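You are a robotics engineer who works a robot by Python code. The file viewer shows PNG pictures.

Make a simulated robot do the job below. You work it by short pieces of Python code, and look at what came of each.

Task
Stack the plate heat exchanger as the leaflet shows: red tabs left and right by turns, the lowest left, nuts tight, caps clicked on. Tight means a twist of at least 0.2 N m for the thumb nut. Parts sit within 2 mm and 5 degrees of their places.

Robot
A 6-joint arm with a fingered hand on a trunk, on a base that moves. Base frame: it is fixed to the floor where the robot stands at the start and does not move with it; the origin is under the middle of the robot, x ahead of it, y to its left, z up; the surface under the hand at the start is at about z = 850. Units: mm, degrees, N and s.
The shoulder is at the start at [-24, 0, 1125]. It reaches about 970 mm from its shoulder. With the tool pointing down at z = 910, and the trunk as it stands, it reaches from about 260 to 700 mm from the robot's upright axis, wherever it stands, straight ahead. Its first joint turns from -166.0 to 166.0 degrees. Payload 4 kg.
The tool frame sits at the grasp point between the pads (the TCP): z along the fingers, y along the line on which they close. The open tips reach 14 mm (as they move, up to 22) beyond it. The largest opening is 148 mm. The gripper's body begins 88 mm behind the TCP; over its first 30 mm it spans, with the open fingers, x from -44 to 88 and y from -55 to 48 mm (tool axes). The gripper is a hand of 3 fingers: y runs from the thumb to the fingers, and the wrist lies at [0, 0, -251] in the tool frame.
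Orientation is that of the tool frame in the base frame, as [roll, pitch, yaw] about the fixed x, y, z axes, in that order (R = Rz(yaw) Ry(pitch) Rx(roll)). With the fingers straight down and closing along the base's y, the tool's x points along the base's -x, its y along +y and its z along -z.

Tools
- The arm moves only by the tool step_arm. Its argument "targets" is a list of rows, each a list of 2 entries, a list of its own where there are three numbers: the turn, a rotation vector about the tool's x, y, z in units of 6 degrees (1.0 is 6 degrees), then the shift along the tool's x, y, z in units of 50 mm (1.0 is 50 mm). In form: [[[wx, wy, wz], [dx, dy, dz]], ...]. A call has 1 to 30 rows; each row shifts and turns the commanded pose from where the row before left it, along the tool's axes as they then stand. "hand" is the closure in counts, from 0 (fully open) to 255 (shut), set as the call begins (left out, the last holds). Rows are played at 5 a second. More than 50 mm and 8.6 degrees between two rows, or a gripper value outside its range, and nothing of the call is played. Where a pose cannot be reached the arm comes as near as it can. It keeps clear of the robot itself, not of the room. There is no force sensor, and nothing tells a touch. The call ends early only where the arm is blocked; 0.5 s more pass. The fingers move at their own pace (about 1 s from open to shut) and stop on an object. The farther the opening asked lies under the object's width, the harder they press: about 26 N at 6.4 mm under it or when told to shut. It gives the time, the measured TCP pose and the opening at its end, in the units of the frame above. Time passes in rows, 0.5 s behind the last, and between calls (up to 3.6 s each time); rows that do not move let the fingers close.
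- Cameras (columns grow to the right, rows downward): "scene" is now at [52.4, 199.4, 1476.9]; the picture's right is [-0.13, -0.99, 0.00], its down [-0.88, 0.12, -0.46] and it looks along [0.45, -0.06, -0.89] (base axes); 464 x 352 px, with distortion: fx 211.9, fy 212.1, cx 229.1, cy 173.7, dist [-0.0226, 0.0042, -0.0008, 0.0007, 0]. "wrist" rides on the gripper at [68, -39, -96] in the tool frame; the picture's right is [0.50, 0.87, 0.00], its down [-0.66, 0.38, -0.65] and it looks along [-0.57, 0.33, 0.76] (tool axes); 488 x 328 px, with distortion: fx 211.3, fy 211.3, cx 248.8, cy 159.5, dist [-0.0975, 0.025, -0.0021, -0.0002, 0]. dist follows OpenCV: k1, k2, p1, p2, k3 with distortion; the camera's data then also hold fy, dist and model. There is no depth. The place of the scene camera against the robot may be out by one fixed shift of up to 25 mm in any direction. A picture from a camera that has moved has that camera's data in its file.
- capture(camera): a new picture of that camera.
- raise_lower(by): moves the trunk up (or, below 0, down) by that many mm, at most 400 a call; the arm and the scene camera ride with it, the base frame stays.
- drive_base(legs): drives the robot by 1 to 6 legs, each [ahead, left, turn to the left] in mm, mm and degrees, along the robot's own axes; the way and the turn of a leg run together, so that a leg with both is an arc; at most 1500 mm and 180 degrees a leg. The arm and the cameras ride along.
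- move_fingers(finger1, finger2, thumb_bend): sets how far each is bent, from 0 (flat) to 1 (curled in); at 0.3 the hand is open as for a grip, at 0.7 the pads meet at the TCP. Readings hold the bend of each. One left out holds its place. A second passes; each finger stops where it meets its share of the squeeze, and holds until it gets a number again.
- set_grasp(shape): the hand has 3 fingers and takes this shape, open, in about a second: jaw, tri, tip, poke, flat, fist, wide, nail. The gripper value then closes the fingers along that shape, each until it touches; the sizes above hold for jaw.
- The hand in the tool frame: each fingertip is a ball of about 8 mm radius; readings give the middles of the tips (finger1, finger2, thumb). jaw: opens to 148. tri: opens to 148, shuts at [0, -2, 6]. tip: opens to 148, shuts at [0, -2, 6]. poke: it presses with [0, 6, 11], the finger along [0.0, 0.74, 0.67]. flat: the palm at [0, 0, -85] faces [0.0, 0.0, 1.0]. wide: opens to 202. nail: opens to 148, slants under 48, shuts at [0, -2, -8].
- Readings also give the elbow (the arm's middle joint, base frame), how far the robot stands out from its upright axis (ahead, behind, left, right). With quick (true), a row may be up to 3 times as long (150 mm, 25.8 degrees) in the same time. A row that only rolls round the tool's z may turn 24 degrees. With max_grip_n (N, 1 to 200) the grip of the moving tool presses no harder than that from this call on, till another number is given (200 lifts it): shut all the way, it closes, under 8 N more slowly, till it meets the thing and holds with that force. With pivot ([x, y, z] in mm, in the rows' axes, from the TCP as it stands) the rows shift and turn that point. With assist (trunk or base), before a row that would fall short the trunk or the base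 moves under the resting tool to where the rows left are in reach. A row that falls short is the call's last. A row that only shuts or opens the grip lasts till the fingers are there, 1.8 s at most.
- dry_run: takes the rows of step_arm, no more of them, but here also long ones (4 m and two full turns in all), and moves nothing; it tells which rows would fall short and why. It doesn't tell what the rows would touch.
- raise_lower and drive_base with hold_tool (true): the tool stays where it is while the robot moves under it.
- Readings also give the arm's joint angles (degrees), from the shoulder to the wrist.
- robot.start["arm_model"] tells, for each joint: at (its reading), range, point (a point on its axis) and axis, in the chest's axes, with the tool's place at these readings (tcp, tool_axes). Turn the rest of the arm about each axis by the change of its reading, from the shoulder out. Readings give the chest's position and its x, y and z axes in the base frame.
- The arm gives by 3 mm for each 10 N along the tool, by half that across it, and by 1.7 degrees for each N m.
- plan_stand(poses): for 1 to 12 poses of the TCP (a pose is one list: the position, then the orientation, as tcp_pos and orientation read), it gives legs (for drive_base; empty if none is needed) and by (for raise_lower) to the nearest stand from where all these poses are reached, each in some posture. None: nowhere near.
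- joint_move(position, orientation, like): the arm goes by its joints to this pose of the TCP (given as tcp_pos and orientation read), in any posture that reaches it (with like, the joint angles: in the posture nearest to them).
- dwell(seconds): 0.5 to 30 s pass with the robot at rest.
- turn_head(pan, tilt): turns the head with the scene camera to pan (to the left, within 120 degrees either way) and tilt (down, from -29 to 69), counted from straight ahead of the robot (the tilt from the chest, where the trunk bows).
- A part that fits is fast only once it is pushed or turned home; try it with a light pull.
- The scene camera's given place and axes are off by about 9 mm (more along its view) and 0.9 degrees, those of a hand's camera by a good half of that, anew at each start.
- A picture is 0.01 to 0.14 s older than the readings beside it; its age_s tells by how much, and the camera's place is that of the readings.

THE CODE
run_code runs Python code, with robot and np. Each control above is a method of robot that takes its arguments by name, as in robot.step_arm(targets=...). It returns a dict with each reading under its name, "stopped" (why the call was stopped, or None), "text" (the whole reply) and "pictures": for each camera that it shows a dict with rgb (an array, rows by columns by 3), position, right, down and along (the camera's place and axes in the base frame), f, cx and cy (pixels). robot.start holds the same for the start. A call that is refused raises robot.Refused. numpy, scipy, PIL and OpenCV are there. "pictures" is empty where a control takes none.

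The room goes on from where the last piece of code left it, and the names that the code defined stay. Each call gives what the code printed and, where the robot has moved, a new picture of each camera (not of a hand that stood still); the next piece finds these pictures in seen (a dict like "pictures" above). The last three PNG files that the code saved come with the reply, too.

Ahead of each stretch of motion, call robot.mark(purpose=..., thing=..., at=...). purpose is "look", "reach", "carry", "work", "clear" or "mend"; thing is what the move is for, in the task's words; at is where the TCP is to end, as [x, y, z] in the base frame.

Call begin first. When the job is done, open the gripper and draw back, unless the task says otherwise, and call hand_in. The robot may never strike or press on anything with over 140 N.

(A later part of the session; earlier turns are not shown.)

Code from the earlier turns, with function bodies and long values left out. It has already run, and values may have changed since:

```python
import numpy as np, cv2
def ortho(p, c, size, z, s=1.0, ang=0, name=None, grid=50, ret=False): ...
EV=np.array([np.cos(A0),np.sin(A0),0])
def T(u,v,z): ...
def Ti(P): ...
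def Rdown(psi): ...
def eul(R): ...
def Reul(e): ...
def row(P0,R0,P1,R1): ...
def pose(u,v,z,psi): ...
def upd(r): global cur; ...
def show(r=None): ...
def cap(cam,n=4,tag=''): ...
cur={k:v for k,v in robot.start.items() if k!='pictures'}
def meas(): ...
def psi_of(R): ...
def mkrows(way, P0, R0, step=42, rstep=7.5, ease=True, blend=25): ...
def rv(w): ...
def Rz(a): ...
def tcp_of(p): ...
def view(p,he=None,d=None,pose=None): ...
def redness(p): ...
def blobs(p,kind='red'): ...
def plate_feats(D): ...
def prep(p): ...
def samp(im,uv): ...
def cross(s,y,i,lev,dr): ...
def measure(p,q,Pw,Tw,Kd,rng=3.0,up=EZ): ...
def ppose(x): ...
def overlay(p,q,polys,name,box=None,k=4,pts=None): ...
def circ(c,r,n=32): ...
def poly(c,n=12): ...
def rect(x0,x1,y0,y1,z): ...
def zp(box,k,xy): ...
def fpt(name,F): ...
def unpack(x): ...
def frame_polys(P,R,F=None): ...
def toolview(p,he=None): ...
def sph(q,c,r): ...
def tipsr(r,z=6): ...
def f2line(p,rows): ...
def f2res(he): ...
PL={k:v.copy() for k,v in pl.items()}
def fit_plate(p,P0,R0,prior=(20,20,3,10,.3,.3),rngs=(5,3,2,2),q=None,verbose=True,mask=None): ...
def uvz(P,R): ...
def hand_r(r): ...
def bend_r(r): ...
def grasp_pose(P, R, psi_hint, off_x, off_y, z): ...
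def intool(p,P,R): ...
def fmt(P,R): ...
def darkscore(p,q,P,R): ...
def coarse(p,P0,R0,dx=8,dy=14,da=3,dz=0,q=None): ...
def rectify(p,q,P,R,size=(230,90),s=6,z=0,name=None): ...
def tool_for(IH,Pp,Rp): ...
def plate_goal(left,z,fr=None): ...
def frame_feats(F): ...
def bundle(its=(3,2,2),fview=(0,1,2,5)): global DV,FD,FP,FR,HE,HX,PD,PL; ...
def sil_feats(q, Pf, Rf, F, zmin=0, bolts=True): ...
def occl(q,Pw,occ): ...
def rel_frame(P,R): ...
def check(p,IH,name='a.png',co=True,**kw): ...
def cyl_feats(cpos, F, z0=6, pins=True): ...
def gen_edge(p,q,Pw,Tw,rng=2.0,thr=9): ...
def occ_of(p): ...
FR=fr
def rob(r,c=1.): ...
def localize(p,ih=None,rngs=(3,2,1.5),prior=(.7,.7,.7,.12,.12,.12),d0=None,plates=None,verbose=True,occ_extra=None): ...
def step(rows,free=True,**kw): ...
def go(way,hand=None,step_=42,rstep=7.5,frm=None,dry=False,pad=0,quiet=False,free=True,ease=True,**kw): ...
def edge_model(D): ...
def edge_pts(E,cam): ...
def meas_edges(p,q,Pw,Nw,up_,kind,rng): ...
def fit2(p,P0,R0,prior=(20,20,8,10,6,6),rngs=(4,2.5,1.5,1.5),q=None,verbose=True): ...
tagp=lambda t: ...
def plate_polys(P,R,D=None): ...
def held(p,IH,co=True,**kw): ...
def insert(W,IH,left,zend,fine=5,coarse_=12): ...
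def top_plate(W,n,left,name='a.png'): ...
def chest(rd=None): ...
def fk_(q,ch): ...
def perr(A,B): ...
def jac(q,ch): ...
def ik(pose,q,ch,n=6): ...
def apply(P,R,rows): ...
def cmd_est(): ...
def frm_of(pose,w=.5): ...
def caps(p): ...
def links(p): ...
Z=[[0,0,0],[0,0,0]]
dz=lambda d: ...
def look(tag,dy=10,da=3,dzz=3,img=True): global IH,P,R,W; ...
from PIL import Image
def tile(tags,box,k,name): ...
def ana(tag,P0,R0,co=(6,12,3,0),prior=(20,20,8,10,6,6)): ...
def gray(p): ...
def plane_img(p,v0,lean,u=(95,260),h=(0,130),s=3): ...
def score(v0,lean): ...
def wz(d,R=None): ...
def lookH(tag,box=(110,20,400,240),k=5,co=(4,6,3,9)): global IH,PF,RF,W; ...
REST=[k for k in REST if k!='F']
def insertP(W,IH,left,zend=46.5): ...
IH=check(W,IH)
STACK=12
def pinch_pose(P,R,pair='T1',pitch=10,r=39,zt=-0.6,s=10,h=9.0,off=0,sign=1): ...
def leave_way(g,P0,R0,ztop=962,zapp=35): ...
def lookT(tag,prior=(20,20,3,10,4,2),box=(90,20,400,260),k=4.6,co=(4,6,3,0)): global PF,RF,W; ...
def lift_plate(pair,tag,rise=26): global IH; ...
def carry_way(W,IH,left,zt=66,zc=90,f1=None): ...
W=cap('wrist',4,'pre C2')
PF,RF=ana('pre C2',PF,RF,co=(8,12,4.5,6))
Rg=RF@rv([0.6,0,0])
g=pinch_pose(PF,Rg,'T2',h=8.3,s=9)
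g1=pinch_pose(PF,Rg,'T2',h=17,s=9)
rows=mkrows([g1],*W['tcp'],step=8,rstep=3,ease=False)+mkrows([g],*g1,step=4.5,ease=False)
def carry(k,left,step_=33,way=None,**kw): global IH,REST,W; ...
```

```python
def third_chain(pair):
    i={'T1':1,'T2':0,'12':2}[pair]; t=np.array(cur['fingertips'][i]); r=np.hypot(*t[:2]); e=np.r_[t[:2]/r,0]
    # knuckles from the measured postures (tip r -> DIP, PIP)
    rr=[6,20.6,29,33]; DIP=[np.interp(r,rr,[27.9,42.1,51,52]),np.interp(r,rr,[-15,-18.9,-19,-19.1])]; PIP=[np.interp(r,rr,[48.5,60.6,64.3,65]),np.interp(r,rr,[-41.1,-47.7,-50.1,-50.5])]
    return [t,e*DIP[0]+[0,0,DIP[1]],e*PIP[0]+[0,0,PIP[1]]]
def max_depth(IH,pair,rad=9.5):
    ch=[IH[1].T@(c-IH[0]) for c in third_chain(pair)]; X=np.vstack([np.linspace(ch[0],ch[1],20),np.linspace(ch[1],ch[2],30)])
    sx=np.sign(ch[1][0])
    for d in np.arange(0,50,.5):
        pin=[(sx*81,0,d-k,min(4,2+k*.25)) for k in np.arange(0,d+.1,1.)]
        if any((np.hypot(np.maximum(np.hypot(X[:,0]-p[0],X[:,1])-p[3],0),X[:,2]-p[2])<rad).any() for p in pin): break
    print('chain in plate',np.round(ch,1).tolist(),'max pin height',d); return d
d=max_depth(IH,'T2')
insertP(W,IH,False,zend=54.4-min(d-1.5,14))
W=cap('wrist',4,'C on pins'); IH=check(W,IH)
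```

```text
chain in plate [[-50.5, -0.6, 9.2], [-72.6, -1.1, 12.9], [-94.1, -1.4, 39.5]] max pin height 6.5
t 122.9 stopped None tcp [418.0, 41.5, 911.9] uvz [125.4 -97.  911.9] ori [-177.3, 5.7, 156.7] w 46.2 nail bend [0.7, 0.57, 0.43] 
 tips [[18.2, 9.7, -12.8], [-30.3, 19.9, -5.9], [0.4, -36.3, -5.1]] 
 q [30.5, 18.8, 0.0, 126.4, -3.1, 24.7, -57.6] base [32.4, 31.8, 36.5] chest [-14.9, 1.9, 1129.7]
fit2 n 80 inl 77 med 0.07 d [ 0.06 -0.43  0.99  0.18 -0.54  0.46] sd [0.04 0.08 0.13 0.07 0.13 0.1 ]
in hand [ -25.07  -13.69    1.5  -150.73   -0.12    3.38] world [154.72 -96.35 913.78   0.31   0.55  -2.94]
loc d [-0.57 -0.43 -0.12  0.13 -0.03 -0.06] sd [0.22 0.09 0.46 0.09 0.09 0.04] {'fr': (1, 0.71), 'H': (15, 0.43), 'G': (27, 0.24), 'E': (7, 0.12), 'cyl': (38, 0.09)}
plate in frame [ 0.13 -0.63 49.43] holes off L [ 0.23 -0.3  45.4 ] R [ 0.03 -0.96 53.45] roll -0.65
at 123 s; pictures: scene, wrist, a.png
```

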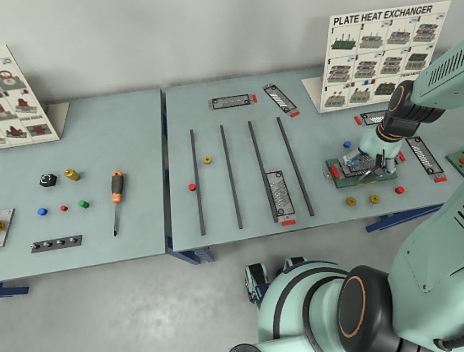

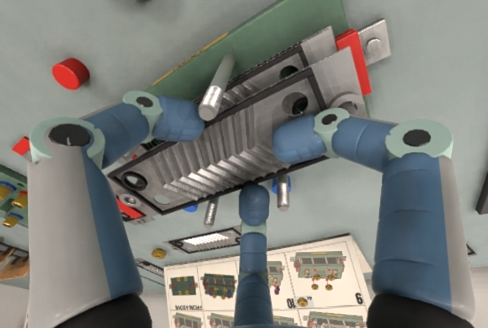

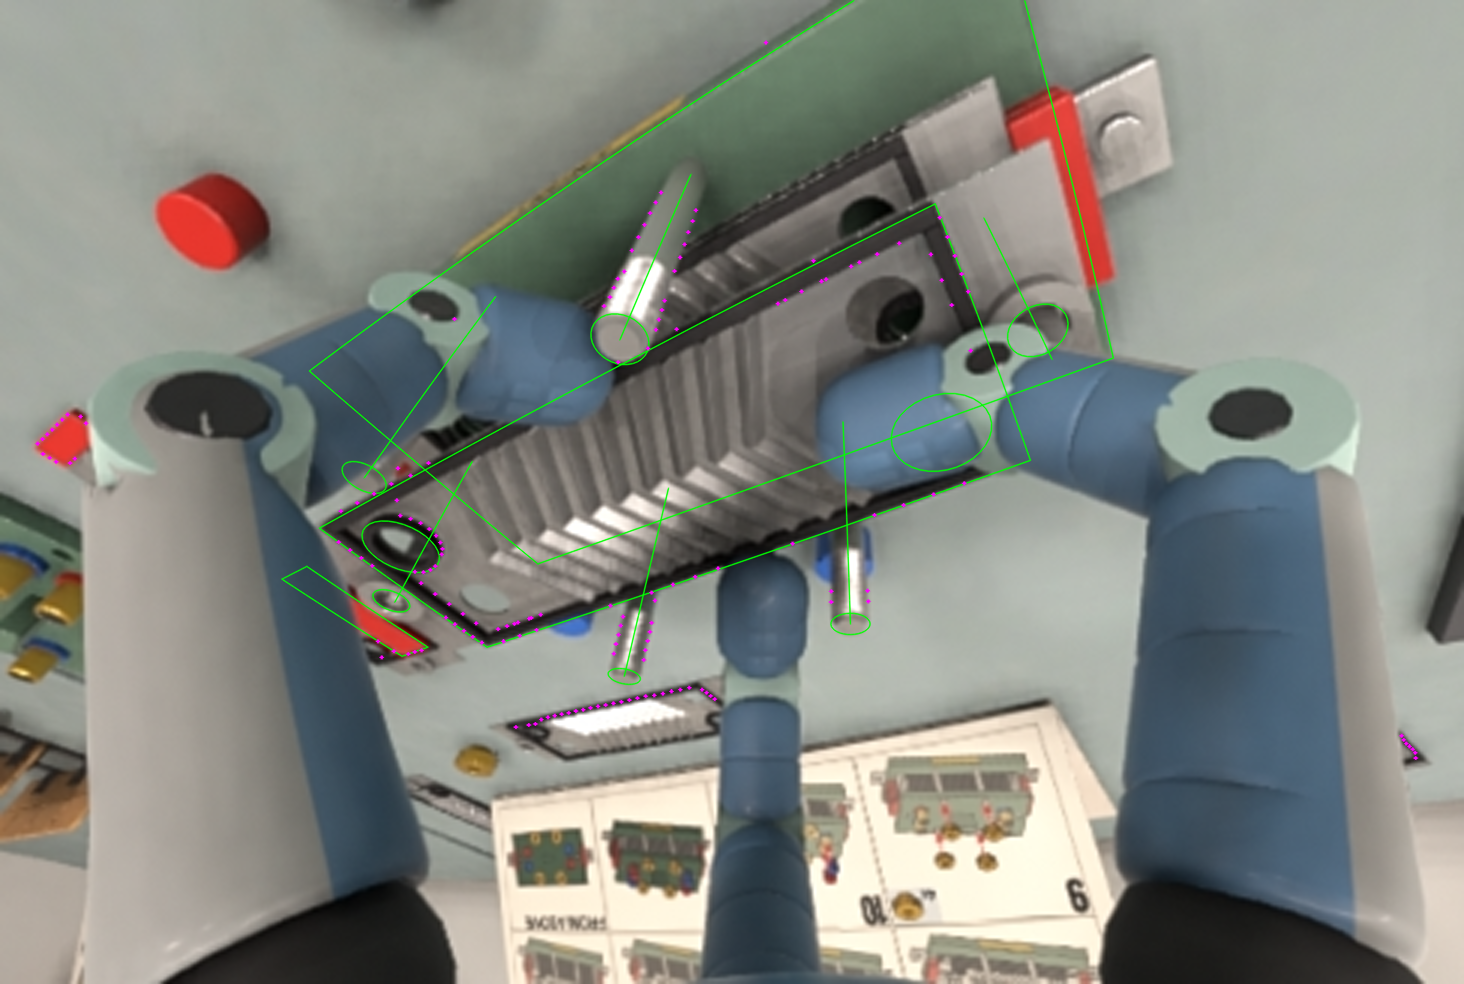

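```python
P0,R0=W['loc']; Pp=P0+R0@IH[0]; Rr=Rz(0.25)
b=Pp+Rr@(P0-Pp)+EV*0.8+[0,0,-1.0]
step(mkrows([(b,Rr@R0)],P0,R0,ease=False)); show()
W=cap('wrist',4,'C on pins2'); IH=check(W,IH,name=None)
P,R=W['loc'][0]+W['loc'][1]@IH[0],W['loc'][1]@IH[1]
Image.fromarray(np.hstack([tagp('C on pins')['rgb'][170:230,100:170],W['rgb'][170:230,100:170]])).resize((1400,600),Image.BICUBIC).save('a.png')
```

```text
t 123.3 stopped None tcp [417.8, 41.1, 910.9] uvz [125.6 -97.4 910.9] ori [-177.4, 5.5, 156.7] w 46.3 nail bend [0.71, 0.57, 0.43] 
 tips [[17.0, 9.9, -13.6], [-30.3, 19.9, -5.9], [0.4, -36.3, -5.1]] 
 q [30.6, 19.0, 0.0, 126.3, -2.9, 24.6, -57.8] base [32.4, 31.8, 36.5] chest [-14.8, 1.8, 1129.7]
fit2 n 76 inl 74 med 0.07 d [ 0.08 -0.41  0.99  0.15 -0.5   0.43] sd [0.05 0.08 0.14 0.07 0.13 0.11]
in hand [ -25.05  -13.72    1.35 -150.76   -0.15    2.53] world [154.02 -97.05 912.83   0.32   0.56  -3.65]
loc d [ 0.46 -0.59 -0.15  0.15 -0.04 -0.06] sd [0.21 0.09 0.46 0.08 0.09 0.04] {'fr': (3, 0.63), 'H': (17, 0.38), 'G': (27, 0.19), 'E': (7, 0.05), 'cyl': (39, 0.11)}
plate in frame [ 0.18 -0.6  48.44] holes off L [ 0.34 -0.28 43.42] R [ 0.02 -0.92 53.47] roll -0.67
at 123 s; pictures: scene, wrist, a.png
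```

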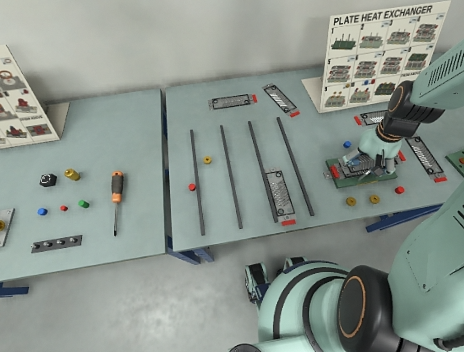

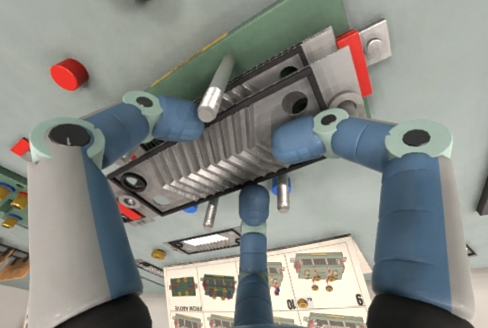

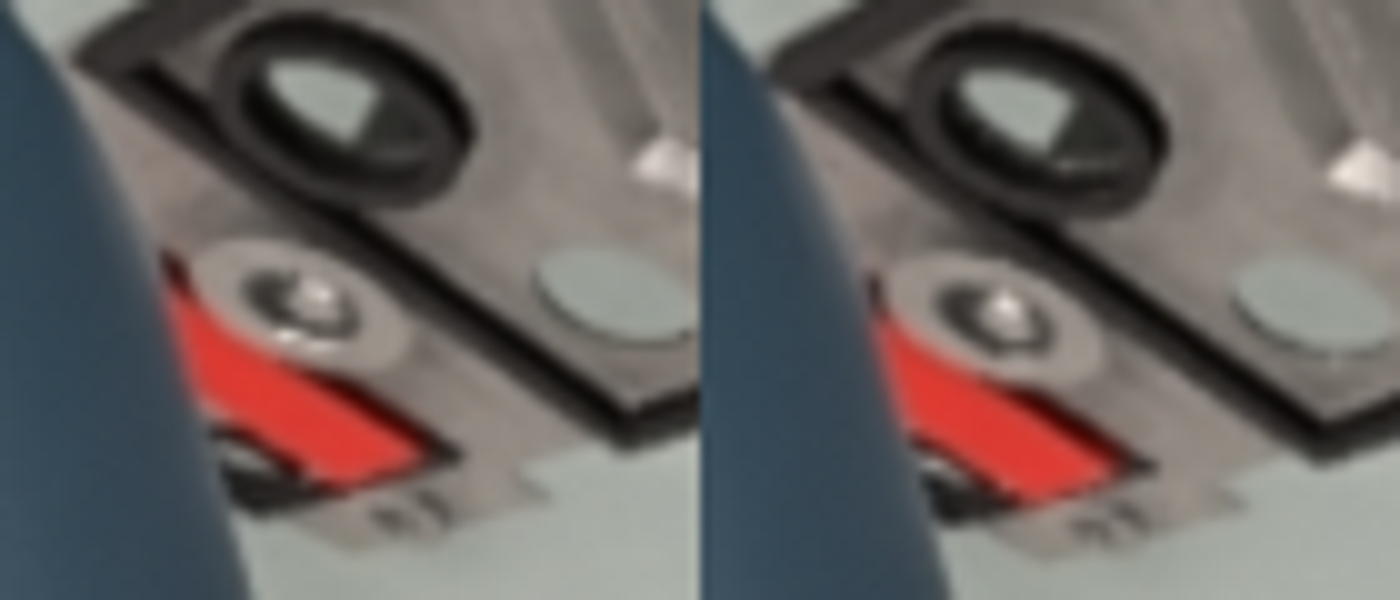

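```python
P0,R0=W['loc']; Pp=P0+R0@IH[0]; Rr=Rz(0.25)
b=Pp+Rr@(P0-Pp)+EV*0.7+[0,0,1.5]
step(mkrows([(b,Rr@R0)],P0,R0,ease=False)+[Z]); show()
W=cap('wrist',4,'C on pins3'); IH=check(W,IH,name=None)
Image.fromarray(np.hstack([tagp('C on pins2')['rgb'][170:230,100:170],W['rgb'][170:230,100:170]])).resize((1400,600),Image.BICUBIC).save('a.png')
```

```text
t 123.8 stopped None tcp [417.9, 41.2, 911.4] uvz [125.6 -97.2 911.4] ori [-177.4, 5.6, 157.2] w 46.4 nail bend [0.71, 0.57, 0.43] 
 tips [[16.4, 11.0, -12.9], [-30.3, 19.9, -5.9], [0.4, -36.3, -5.1]] 
 q [30.6, 18.9, 0.0, 126.3, -2.7, 24.7, -58.6] base [32.5, 31.8, 36.5] chest [-14.9, 1.9, 1129.7]
fit2 n 51 inl 38 med 0.14 d [-0.01 -0.75  1.25  0.38 -1.17  0.2 ] sd [0.08 0.17 0.23 0.16 0.22 0.18]
in hand [ -23.24  -18.2    -5.77 -151.17    6.37    6.81] world [ 154.28 -101.44  920.38    1.19   -6.02    0.65]
loc d [ 0.14 -0.42 -0.34  0.13 -0.01  0.01] sd [0.23 0.09 0.46 0.09 0.09 0.04] {'fr': (3, 0.73), 'H': (19, 0.41), 'G': (26, 0.16), 'E': (5, 0.16), 'cyl': (36, 0.13)}
plate in frame [ 0.08 -5.12 55.81] holes off L [ 0.1  -6.15 56.86] R [ 0.07 -4.08 54.75] roll 5.94
at 124 s; pictures: scene, wrist, a.png
```

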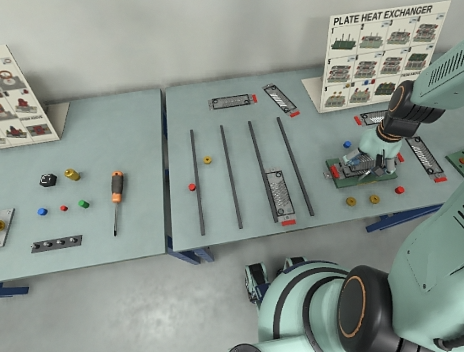

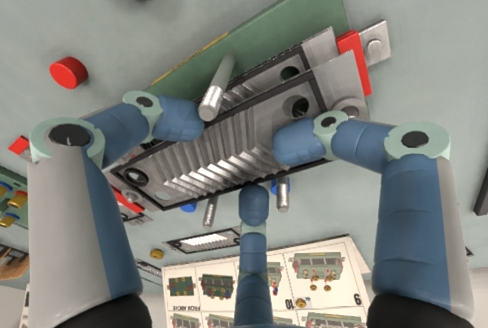

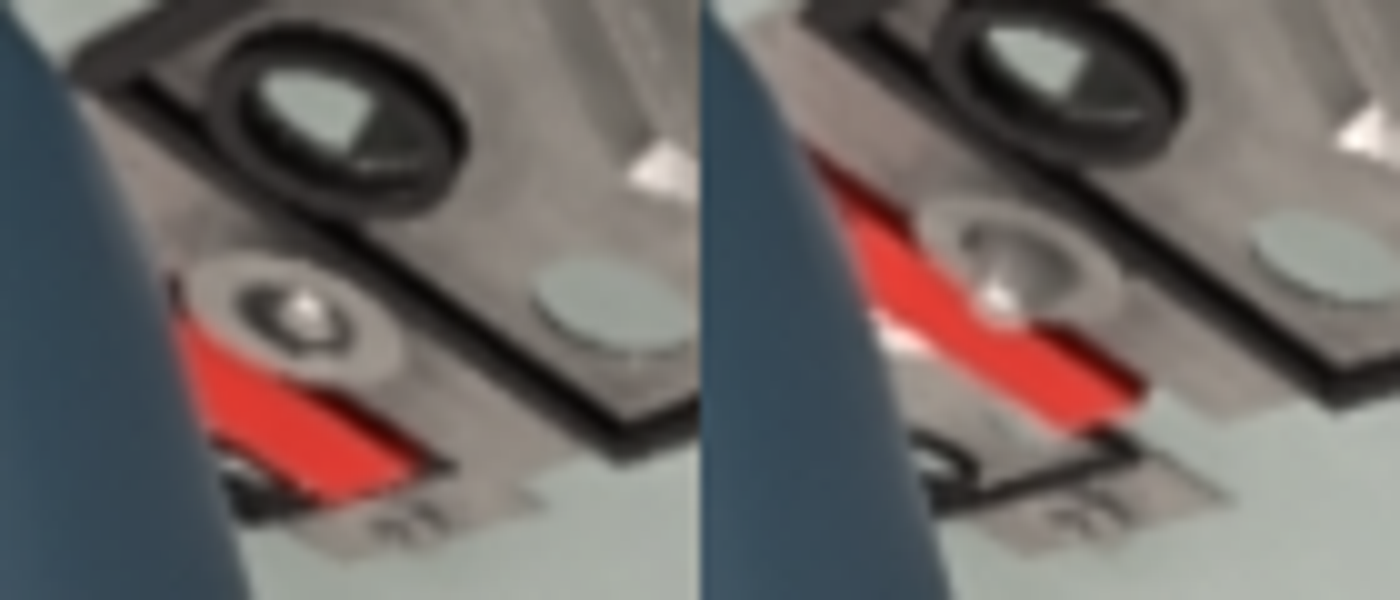

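```python
IH0=(np.array([-25.05,-13.75,1.96]),None)
p0=tagp('C at tips'); Pt,Rt=p0['tcp']; Pq,Rq=ppose([156.36,-95.4,932.21,-1.03,0.06,0.92]); IH=intool(p0,Pq,Rq)
IH=check(W,IH,co=False)
P,R=W['loc'][0]+W['loc'][1]@IH[0],W['loc'][1]@IH[1]; Pq,Rq=ppose(FR)
hs=[Rq.T@(P+R@[x,0,0]-Pq) for x in (-81,81)]
if all(h[2]<52 and abs(h[1])<1.6 for h in hs):
    robot.mark(purpose='clear',thing='plate 4',at=cur['tcp_pos'])
    r=upd(robot.move_fingers(finger2=0.5,thumb_bend=0.5)); show()
    W=cap('wrist',4,'C released'); STACK=16; localize(W); top_plate(W,4,False)
```

```text
fit2 n 83 inl 78 med 0.09 d [ 0.11  0.1  -0.02 -0.3   0.03 -0.18] sd [0.05 0.08 0.13 0.07 0.13 0.09]
in hand [ -25.2   -13.72    2.   -150.48   -0.05    6.14] world [154.57 -96.51 912.65   0.5    0.53  -0.01]
loc d [ 0.14 -0.42 -0.34  0.14 -0.01  0.01] sd [0.23 0.09 0.45 0.09 0.09 0.04] {'fr': (3, 0.73), 'H': (20, 0.4), 'G': (26, 0.16), 'E': (5, 0.15), 'cyl': (37, 0.13)}
plate in frame [ 0.41 -0.17 48.08] holes off L [ 0.41 -0.23 48.21] R [ 0.41 -0.12 47.94] roll -0.62
t 125.1 stopped None tcp [418.7, 40.5, 911.8] uvz [126.6 -97.  911.8] ori [-177.4, 5.6, 157.2] w 38.5 fingers bend [0.71, 0.56, 0.44] 
 tips [[17.4, 10.3, -12.9], [-31.1, 18.0, -0.5], [-0.1, -39.7, -3.9]] 
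 q [30.6, 18.8, 0.0, 126.3, -2.8, 24.7, -58.5] base [32.5, 31.8, 36.5] chest [-14.9, 1.9, 1129.7]
loc d [-0.08 -0.13 -0.04  0.12  0.02  0.03] sd [0.12 0.06 0.31 0.08 0.09 0.04] {'fr': (15, 0.14), 'H': (22, 0.2), 'G': (25, 0.13), 'E': (4, 0.45), 'cyl': (66, 0.09)}
fit2 n 82 inl 80 med 0.06 d [ 0.83  0.35  0.82  0.38 -0.08 -0.08] sd [0.05 0.1  0.21 0.08 0.21 0.15]
plate in frame [ 0.83  0.35 14.67] holes off L [ 0.84 -0.18 14.56] R [ 0.83  0.89 14.78] roll 0.08
at 125 s; pictures: scene, wrist, a.png
```

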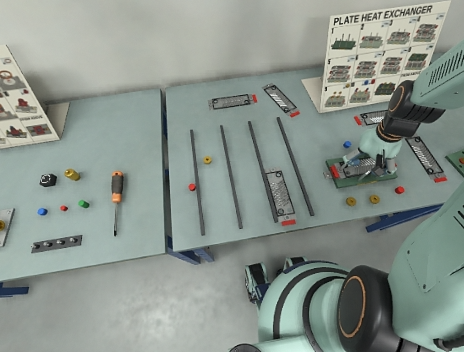

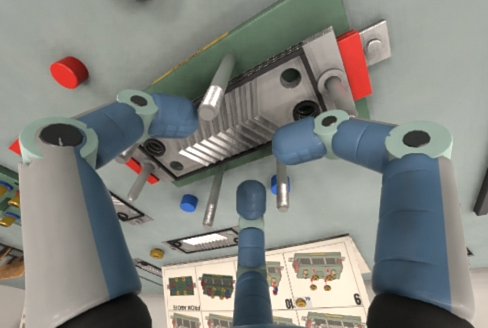

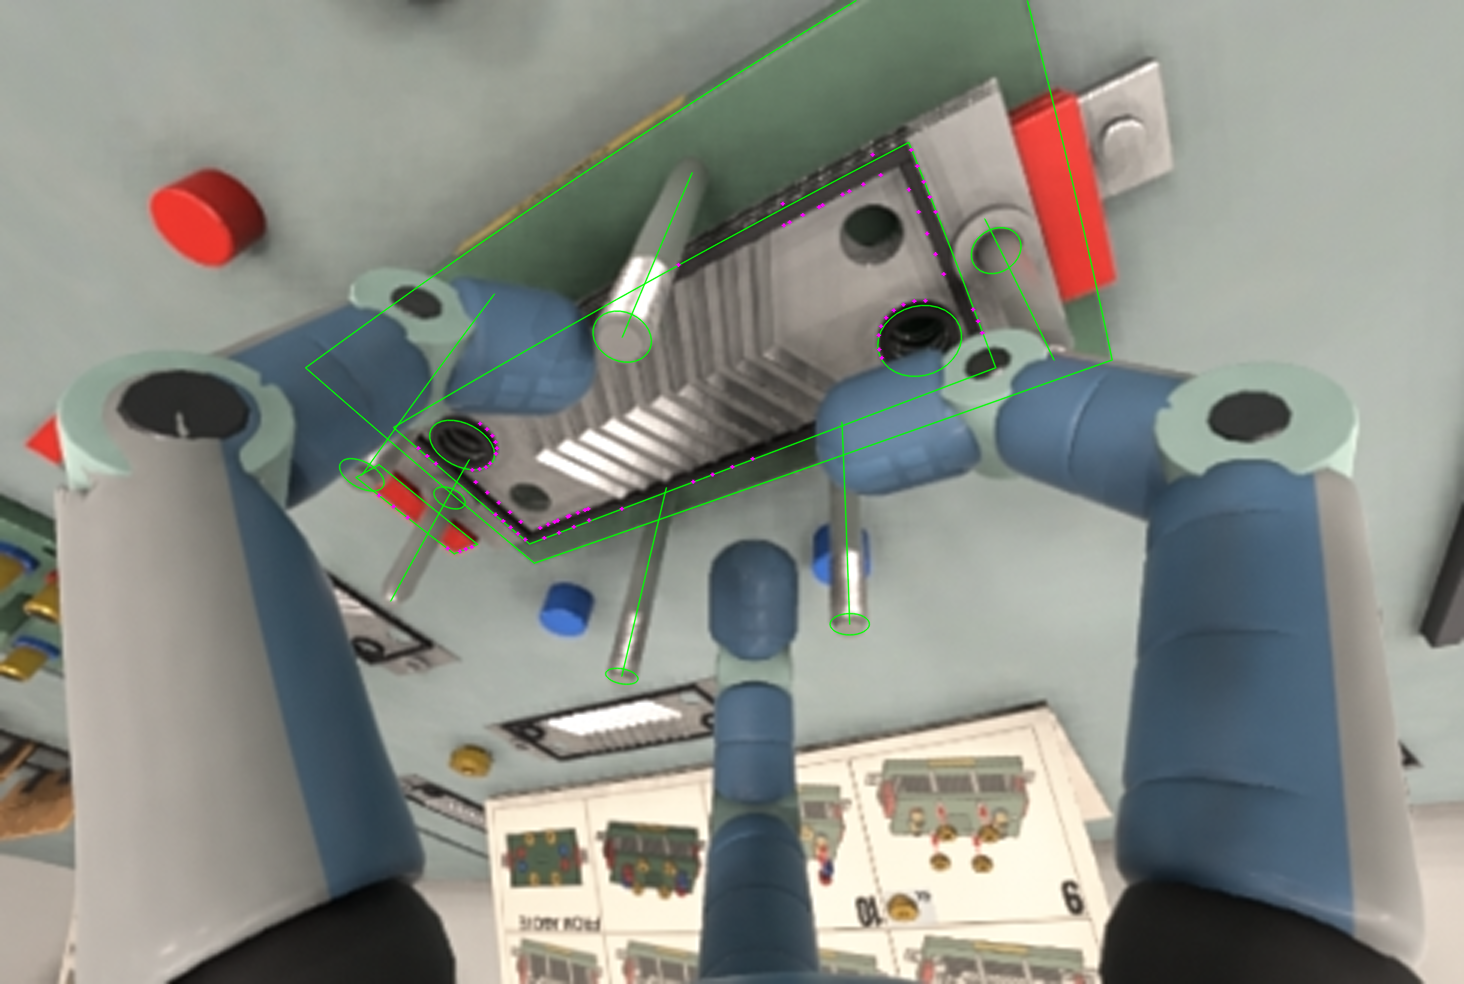

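```python
def approach(k,pair,h=21,way=None,**kw):
    global W,PF,RF
    PF,RF=ppose(PL[k]); g=pinch_pose(PF,RF,pair,h=h,s=9,**kw); f=cmd_est()
    print('cmd-meas',perr(meas(),f).round(2))
    way=way or leave_way(g,*f)
    robot.mark(purpose='reach',thing='plate %d'%(STACK//4+1),at=[float(x) for x in g[0]])
    rows=mkrows(way,*f); t=robot.dry_run(targets=rows[:30])['text'].split('\n')[0]; print(len(rows),t)
    if 'every row' not in t: return
    go(way,frm=f,hand=148,max_grip_n=200)
    W=cap('wrist',4,'pre '+k); q=view(W); Pt,Rt=W['tcp']
    PF,RF=ana('pre '+k,PF,RF,co=(6,9,3,0),prior=(20,20,2,10,1,1))
    overlay(W,q,plate_polys(PF,RF)+[sph(q,Pt+Rt@c,8) for c in cur['fingertips']],'a.png',k=3,pts=W['m'])
approach('E','T1')
```

```text
cmd-meas [ 0.59 -0.92 -0.81  0.25 -0.22  0.01]
13 every row is in reach
t 128.3 stopped None tcp [631.4, 395.7, 872.8] uvz [-29.1 286.6 872.8] ori [175.0, 8.7, -152.4] w 62.4 nail bend [0.54, 0.54, 0.46] 
 tips [[33.5, 19.9, 0.2], [-34.4, 19.1, 0.2], [0.4, -39.7, 1.0]] 
 q [6.7, 59.6, 0.0, 48.6, 6.9, 55.6, -91.8] base [32.4, 31.8, 36.5] chest [-15.0, 1.8, 1129.7]
 err uvz [-0.76  1.51 -1.59] rot [-0.02 -0.06  0.02]
pre E plate [-18.33 259.64 852.63 -69.07   0.14   0.09] tcp z 873.0 
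   tips in plate [[-10.3, -34.4, 16.9], [-67.8, 0.2, 27.0], [-9.3, 33.7, 15.8]] tip z [np.float64(869.5), np.float64(879.7), np.float64(868.6)]
at 128 s; pictures: scene, wrist, a.png
```

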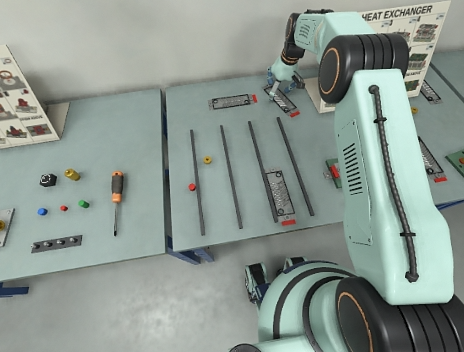

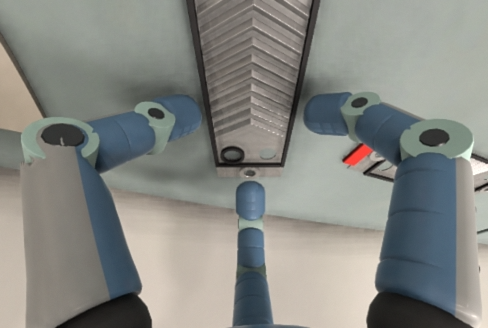

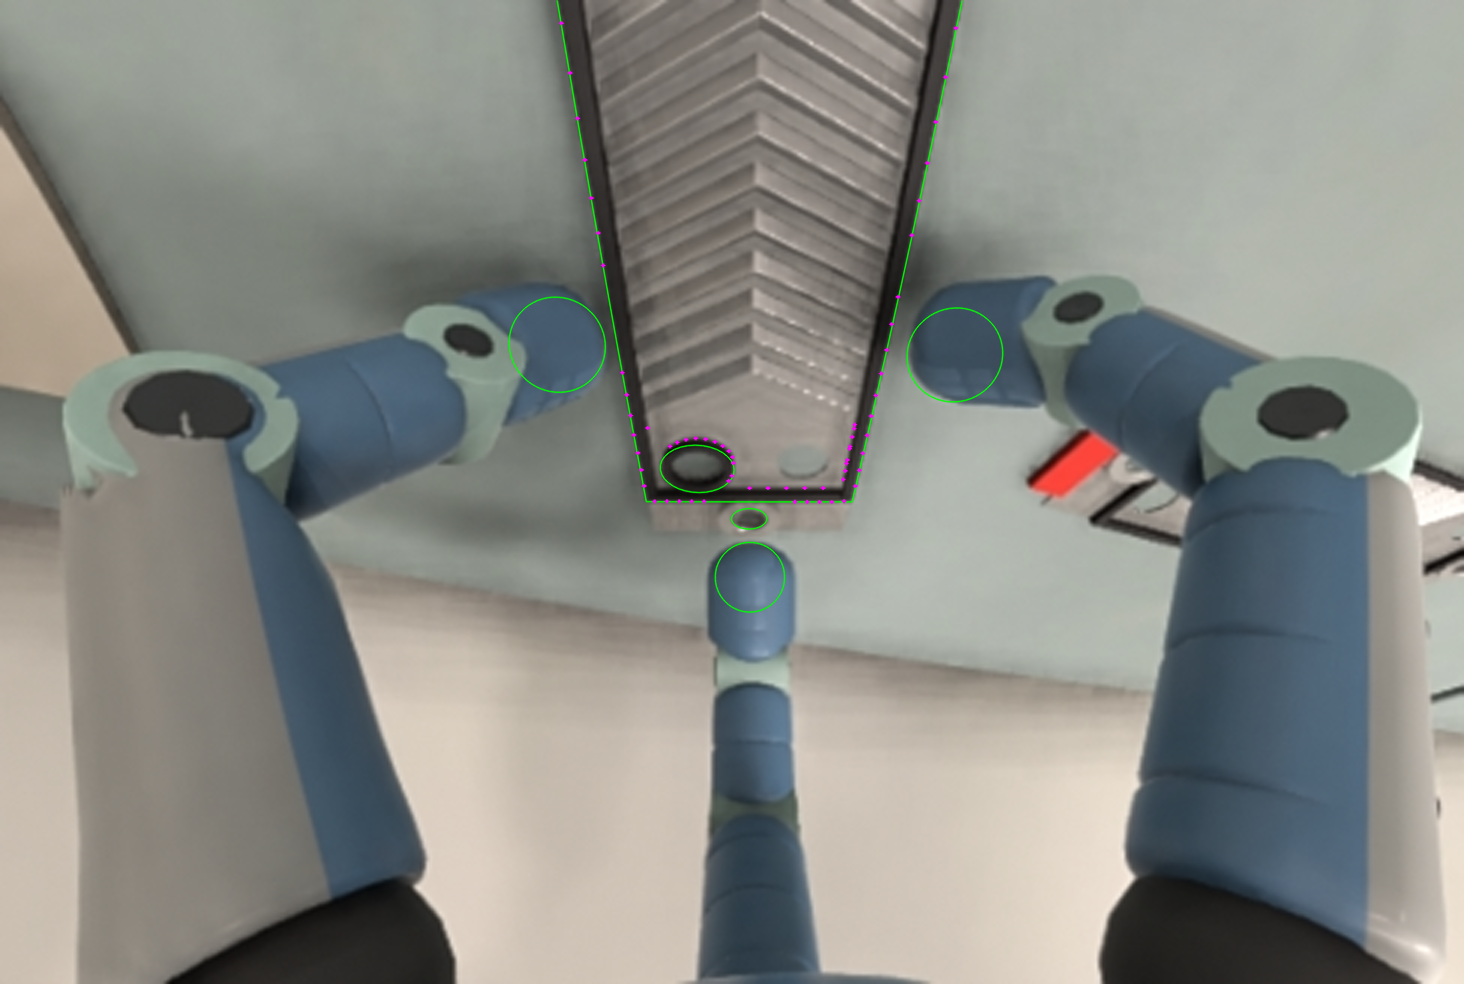

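```python
def pinch(k,pair,h=8.3,sink=2.4,s=9):
    g=pinch_pose(PF,RF,pair,h=h,s=s); g1=pinch_pose(PF,RF,pair,h=16.5,s=s)
    robot.mark(purpose='reach',thing='plate %d'%(STACK//4+1),at=[float(x) for x in g[0]])
    rows=mkrows([g1],*W['tcp'],step=8,rstep=3,ease=False)+mkrows([g],*g1,step=4.5,ease=False)
    r=step(rows,free=False); print('touch: goal z',g[0][2].round(1),'read',cur['tcp_pos'][2],cur['fingertips'])
    r=step([wz(-sink),Z],free=False,hand=195,max_grip_n=10); show()
    lookT('grip '+k)
def lift_plate(pair,tag,rise=28):
    global IH
    IH=intool(W,PF,RF); P0,R0=cmd_est()
    a=RF[:,0].copy(); a[2]=0; Rl=Rz(np.degrees(np.arctan2(a[1],a[0])))
    g=pinch_pose(PF+[0,0,rise],Rl,pair,pitch=-4.5,r=36.3,zt=-5.5,s=12,h=8.2); a1=(P0+RF[:,2]*9,R0)
    robot.mark(purpose='carry',thing='plate %d'%(STACK//4+1),at=[float(x) for x in g[0]])
    r=step(mkrows([a1],P0,R0,step=3.1,ease=False)+mkrows([g],*a1,step=7,rstep=4,ease=False)); show()
    IH=(g[1].T@(PF+[0,0,rise]-g[0]),g[1].T@Rl)
    lookH(tag,box=(90,20,400,260),k=4.6,co=(4,6,3,6))
pinch('E','T1')
```

```text
touch: goal z 861.6 read 863.3 [[33.5, 19.9, 0.2], [-34.4, 19.1, 0.2], [0.4, -39.7, 1.0]]
t 130.1 stopped None tcp [632.6, 392.4, 862.5] uvz [-25.7 285.6 862.5] ori [175.0, 8.7, -152.4] w 35.2 nail bend [0.63, 0.66, 0.42] 
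 tips [[25.2, 13.7, -7.3], [-21.7, 11.6, -9.3], [-0.7, -32.4, -4.1]] 
 q [6.9, 60.4, 0.0, 48.9, 7.0, 54.5, -92.0] base [32.5, 31.8, 36.5] chest [-15.1, 1.7, 1129.7]
grip E plate [-20.72 259.18 853.94 -68.07   0.08   0.07] tcp z 862.9 
   tips in plate [[-11.1, -20.1, 13.6], [-49.3, 5.8, 22.4], [-10.1, 32.8, 10.3]] tip z [np.float64(867.5), np.float64(876.4), np.float64(864.3)]
cmd z 860.5
at 130 s; pictures: scene, wrist, a.png
```

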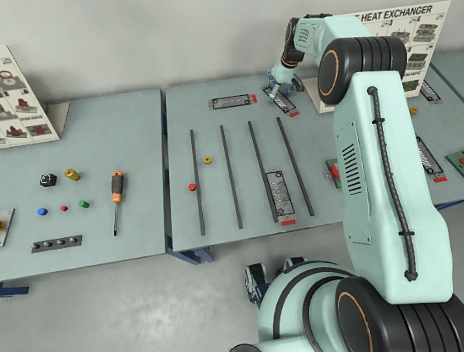

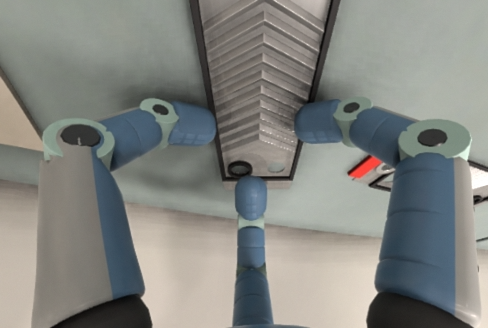

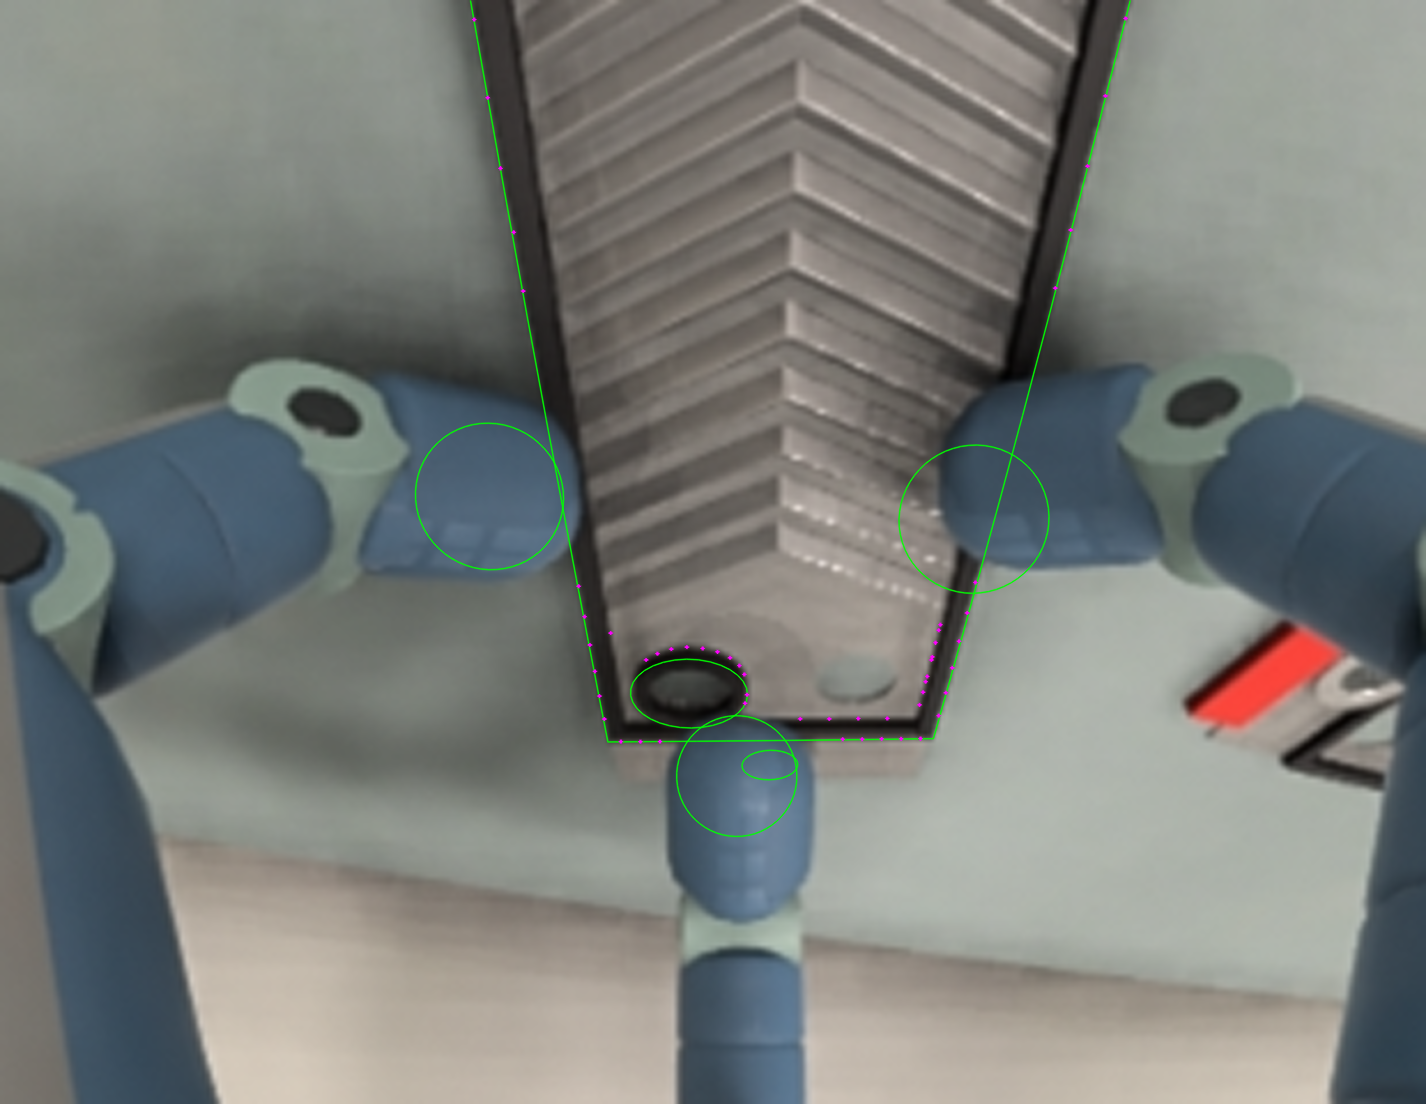

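```python
g1=pinch_pose(PF,RF,'T1',h=17,s=9); g1[0][2]-=(PF[2]-852.75)
robot.mark(purpose='mend',thing='plate 5',at=[float(x) for x in g1[0]])
step(mkrows([g1],*W['tcp'],ease=False)+[Z,Z,Z],hand=148,max_grip_n=200); show()
lookT('pre E2',prior=(20,20,2,10,1,1))
```

```text
t 131.0 stopped None tcp [627.6, 398.6, 868.7] uvz [-33.7 285.3 868.7] ori [175.0, 8.7, -151.4] w 61.6 nail bend [0.55, 0.55, 0.47] 
 tips [[33.4, 19.7, 0.4], [-32.9, 19.7, -0.2], [-0.5, -38.7, 0.7]] 
 q [6.4, 59.8, 0.0, 48.9, 6.9, 55.1, -92.5] base [32.5, 31.8, 36.5] chest [-14.9, 1.9, 1129.7]
pre E2 plate [-22.36 258.29 853.82 -68.1    0.21   0.19] tcp z 869.5 
   tips in plate [[-10.5, -34.0, 12.0], [-67.0, -0.9, 22.4], [-10.8, 33.5, 11.6]] tip z [np.float64(865.7), np.float64(876.4), np.float64(865.6)]
cmd z 868.0
at 131 s; pictures: scene, wrist, a.png
```

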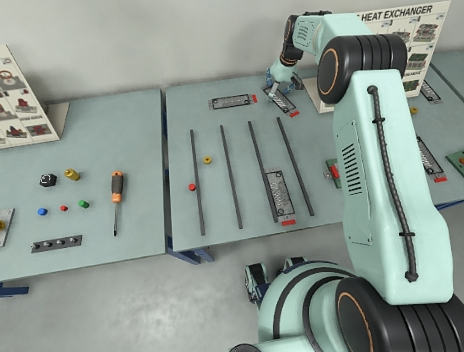

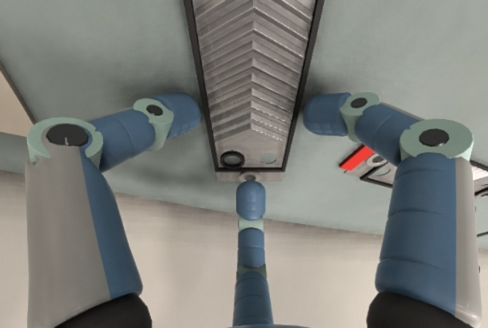

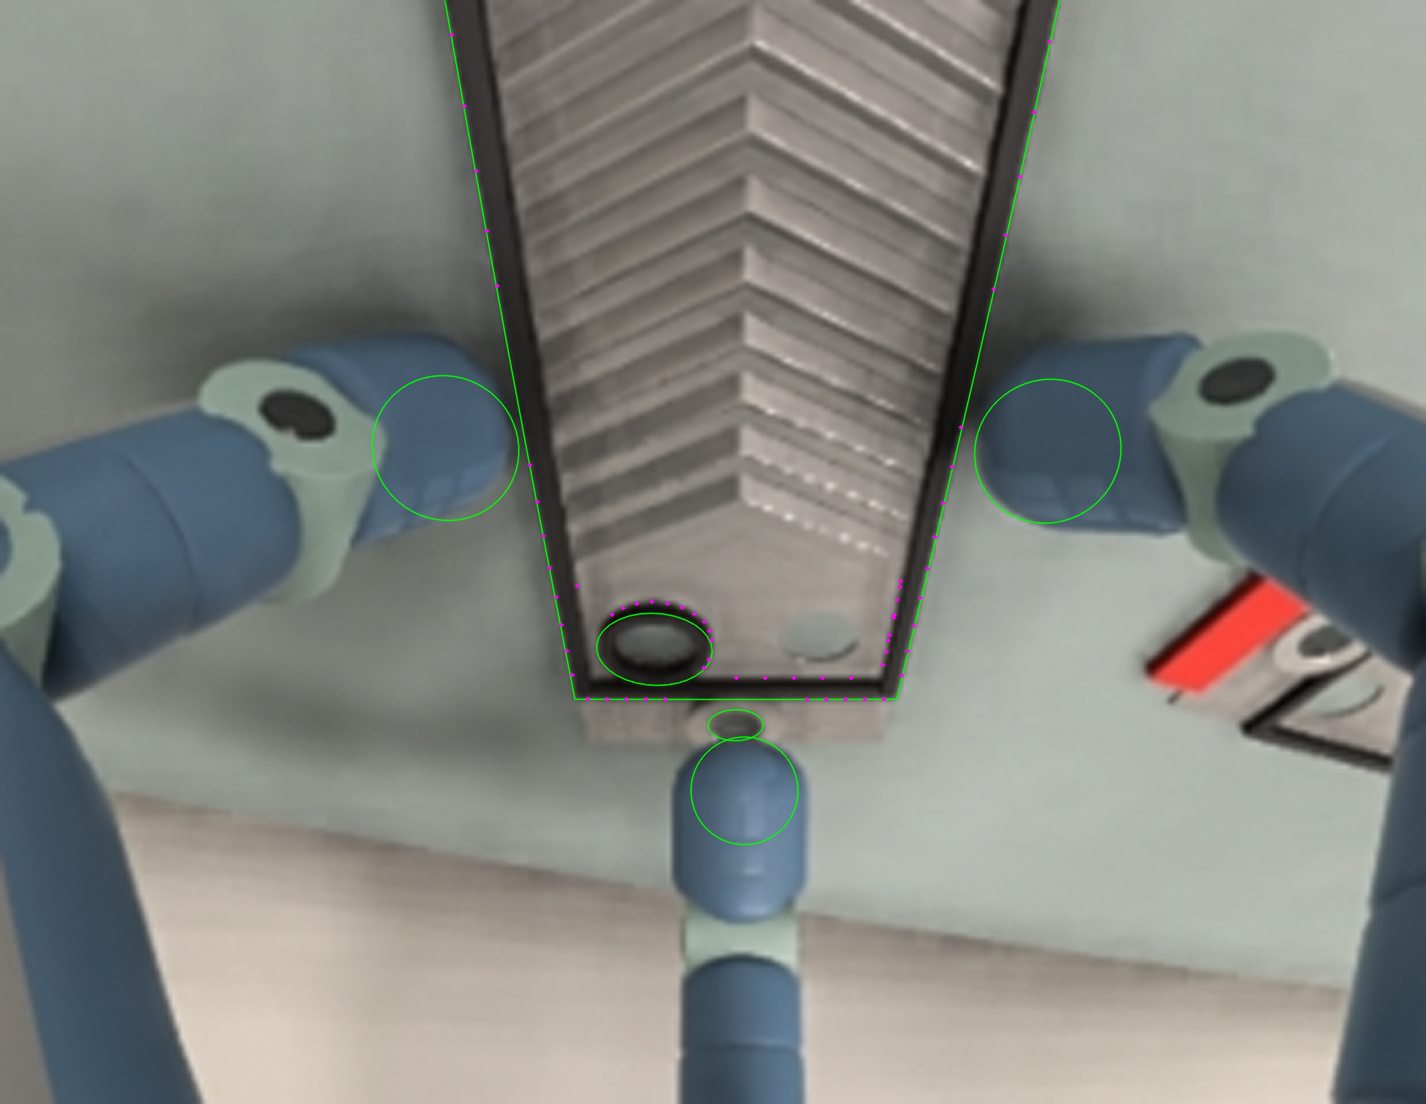

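```python
robot.mark(purpose='reach',thing='plate 5',at=[float(x) for x in W['tcp'][0]-[0,0,7]])
step([wz(-4),wz(-3)],free=False); show()
W=cap('wrist',2,'touch E2'); view(W); ana('touch E2',PF,RF,co=(2,3,1.5,0),prior=(20,20,2,10,1,1)); print('cmd z',cmd_est()[0][2].round(1))
step([wz(-2.8)],free=False,hand=158); show()
lookT('grip E2')
```

```text
t 131.8 stopped None tcp [630.0, 397.6, 863.3] uvz [-31.4 286.6 863.3] ori [175.1, 8.7, -151.4] w 62.1 nail bend [0.55, 0.55, 0.46] 
 tips [[33.4, 19.7, 0.4], [-32.9, 19.7, -0.2], [-1.0, -38.0, -0.4]] 
 q [6.4, 60.3, 0.0, 48.8, 6.9, 54.7, -92.5] base [32.5, 31.8, 36.5] chest [-15.0, 1.8, 1129.7]
touch E2 plate [-21.3  259.52 853.2  -68.07   0.22   0.09] tcp z 863.4 
   tips in plate [[-10.3, -33.9, 6.6], [-66.8, -0.8, 17.0], [-11.2, 33.3, 7.4]] tip z [np.float64(859.7), np.float64(870.3), np.float64(860.8)]
cmd z 861.0
t 132.5 stopped None tcp [628.4, 398.4, 859.9] uvz [-33.  285.8 859.9] ori [175.1, 8.6, -151.3] w 48.2 nail bend [0.58, 0.72, 0.49] 
 tips [[27.4, 23.3, -1.3], [-12.9, 7.4, -9.2], [-0.4, -32.4, -2.3]] 
 q [6.4, 60.6, 0.0, 48.8, 6.8, 54.5, -92.6] base [32.4, 31.8, 36.5] chest [-15.2, 1.7, 1129.7]
grip E2 plate [-24.54 261.47 852.84 -71.39   0.24   0.09] tcp z 860.5 
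   tips in plate [[-11.3, -32.8, 6.9], [-38.5, -0.5, 19.3], [-11.2, 29.5, 7.2]] tip z [np.float64(859.6), np.float64(872.2), np.float64(860.1)]
cmd z 858.2
at 133 s; pictures: scene, wrist, a.png
```

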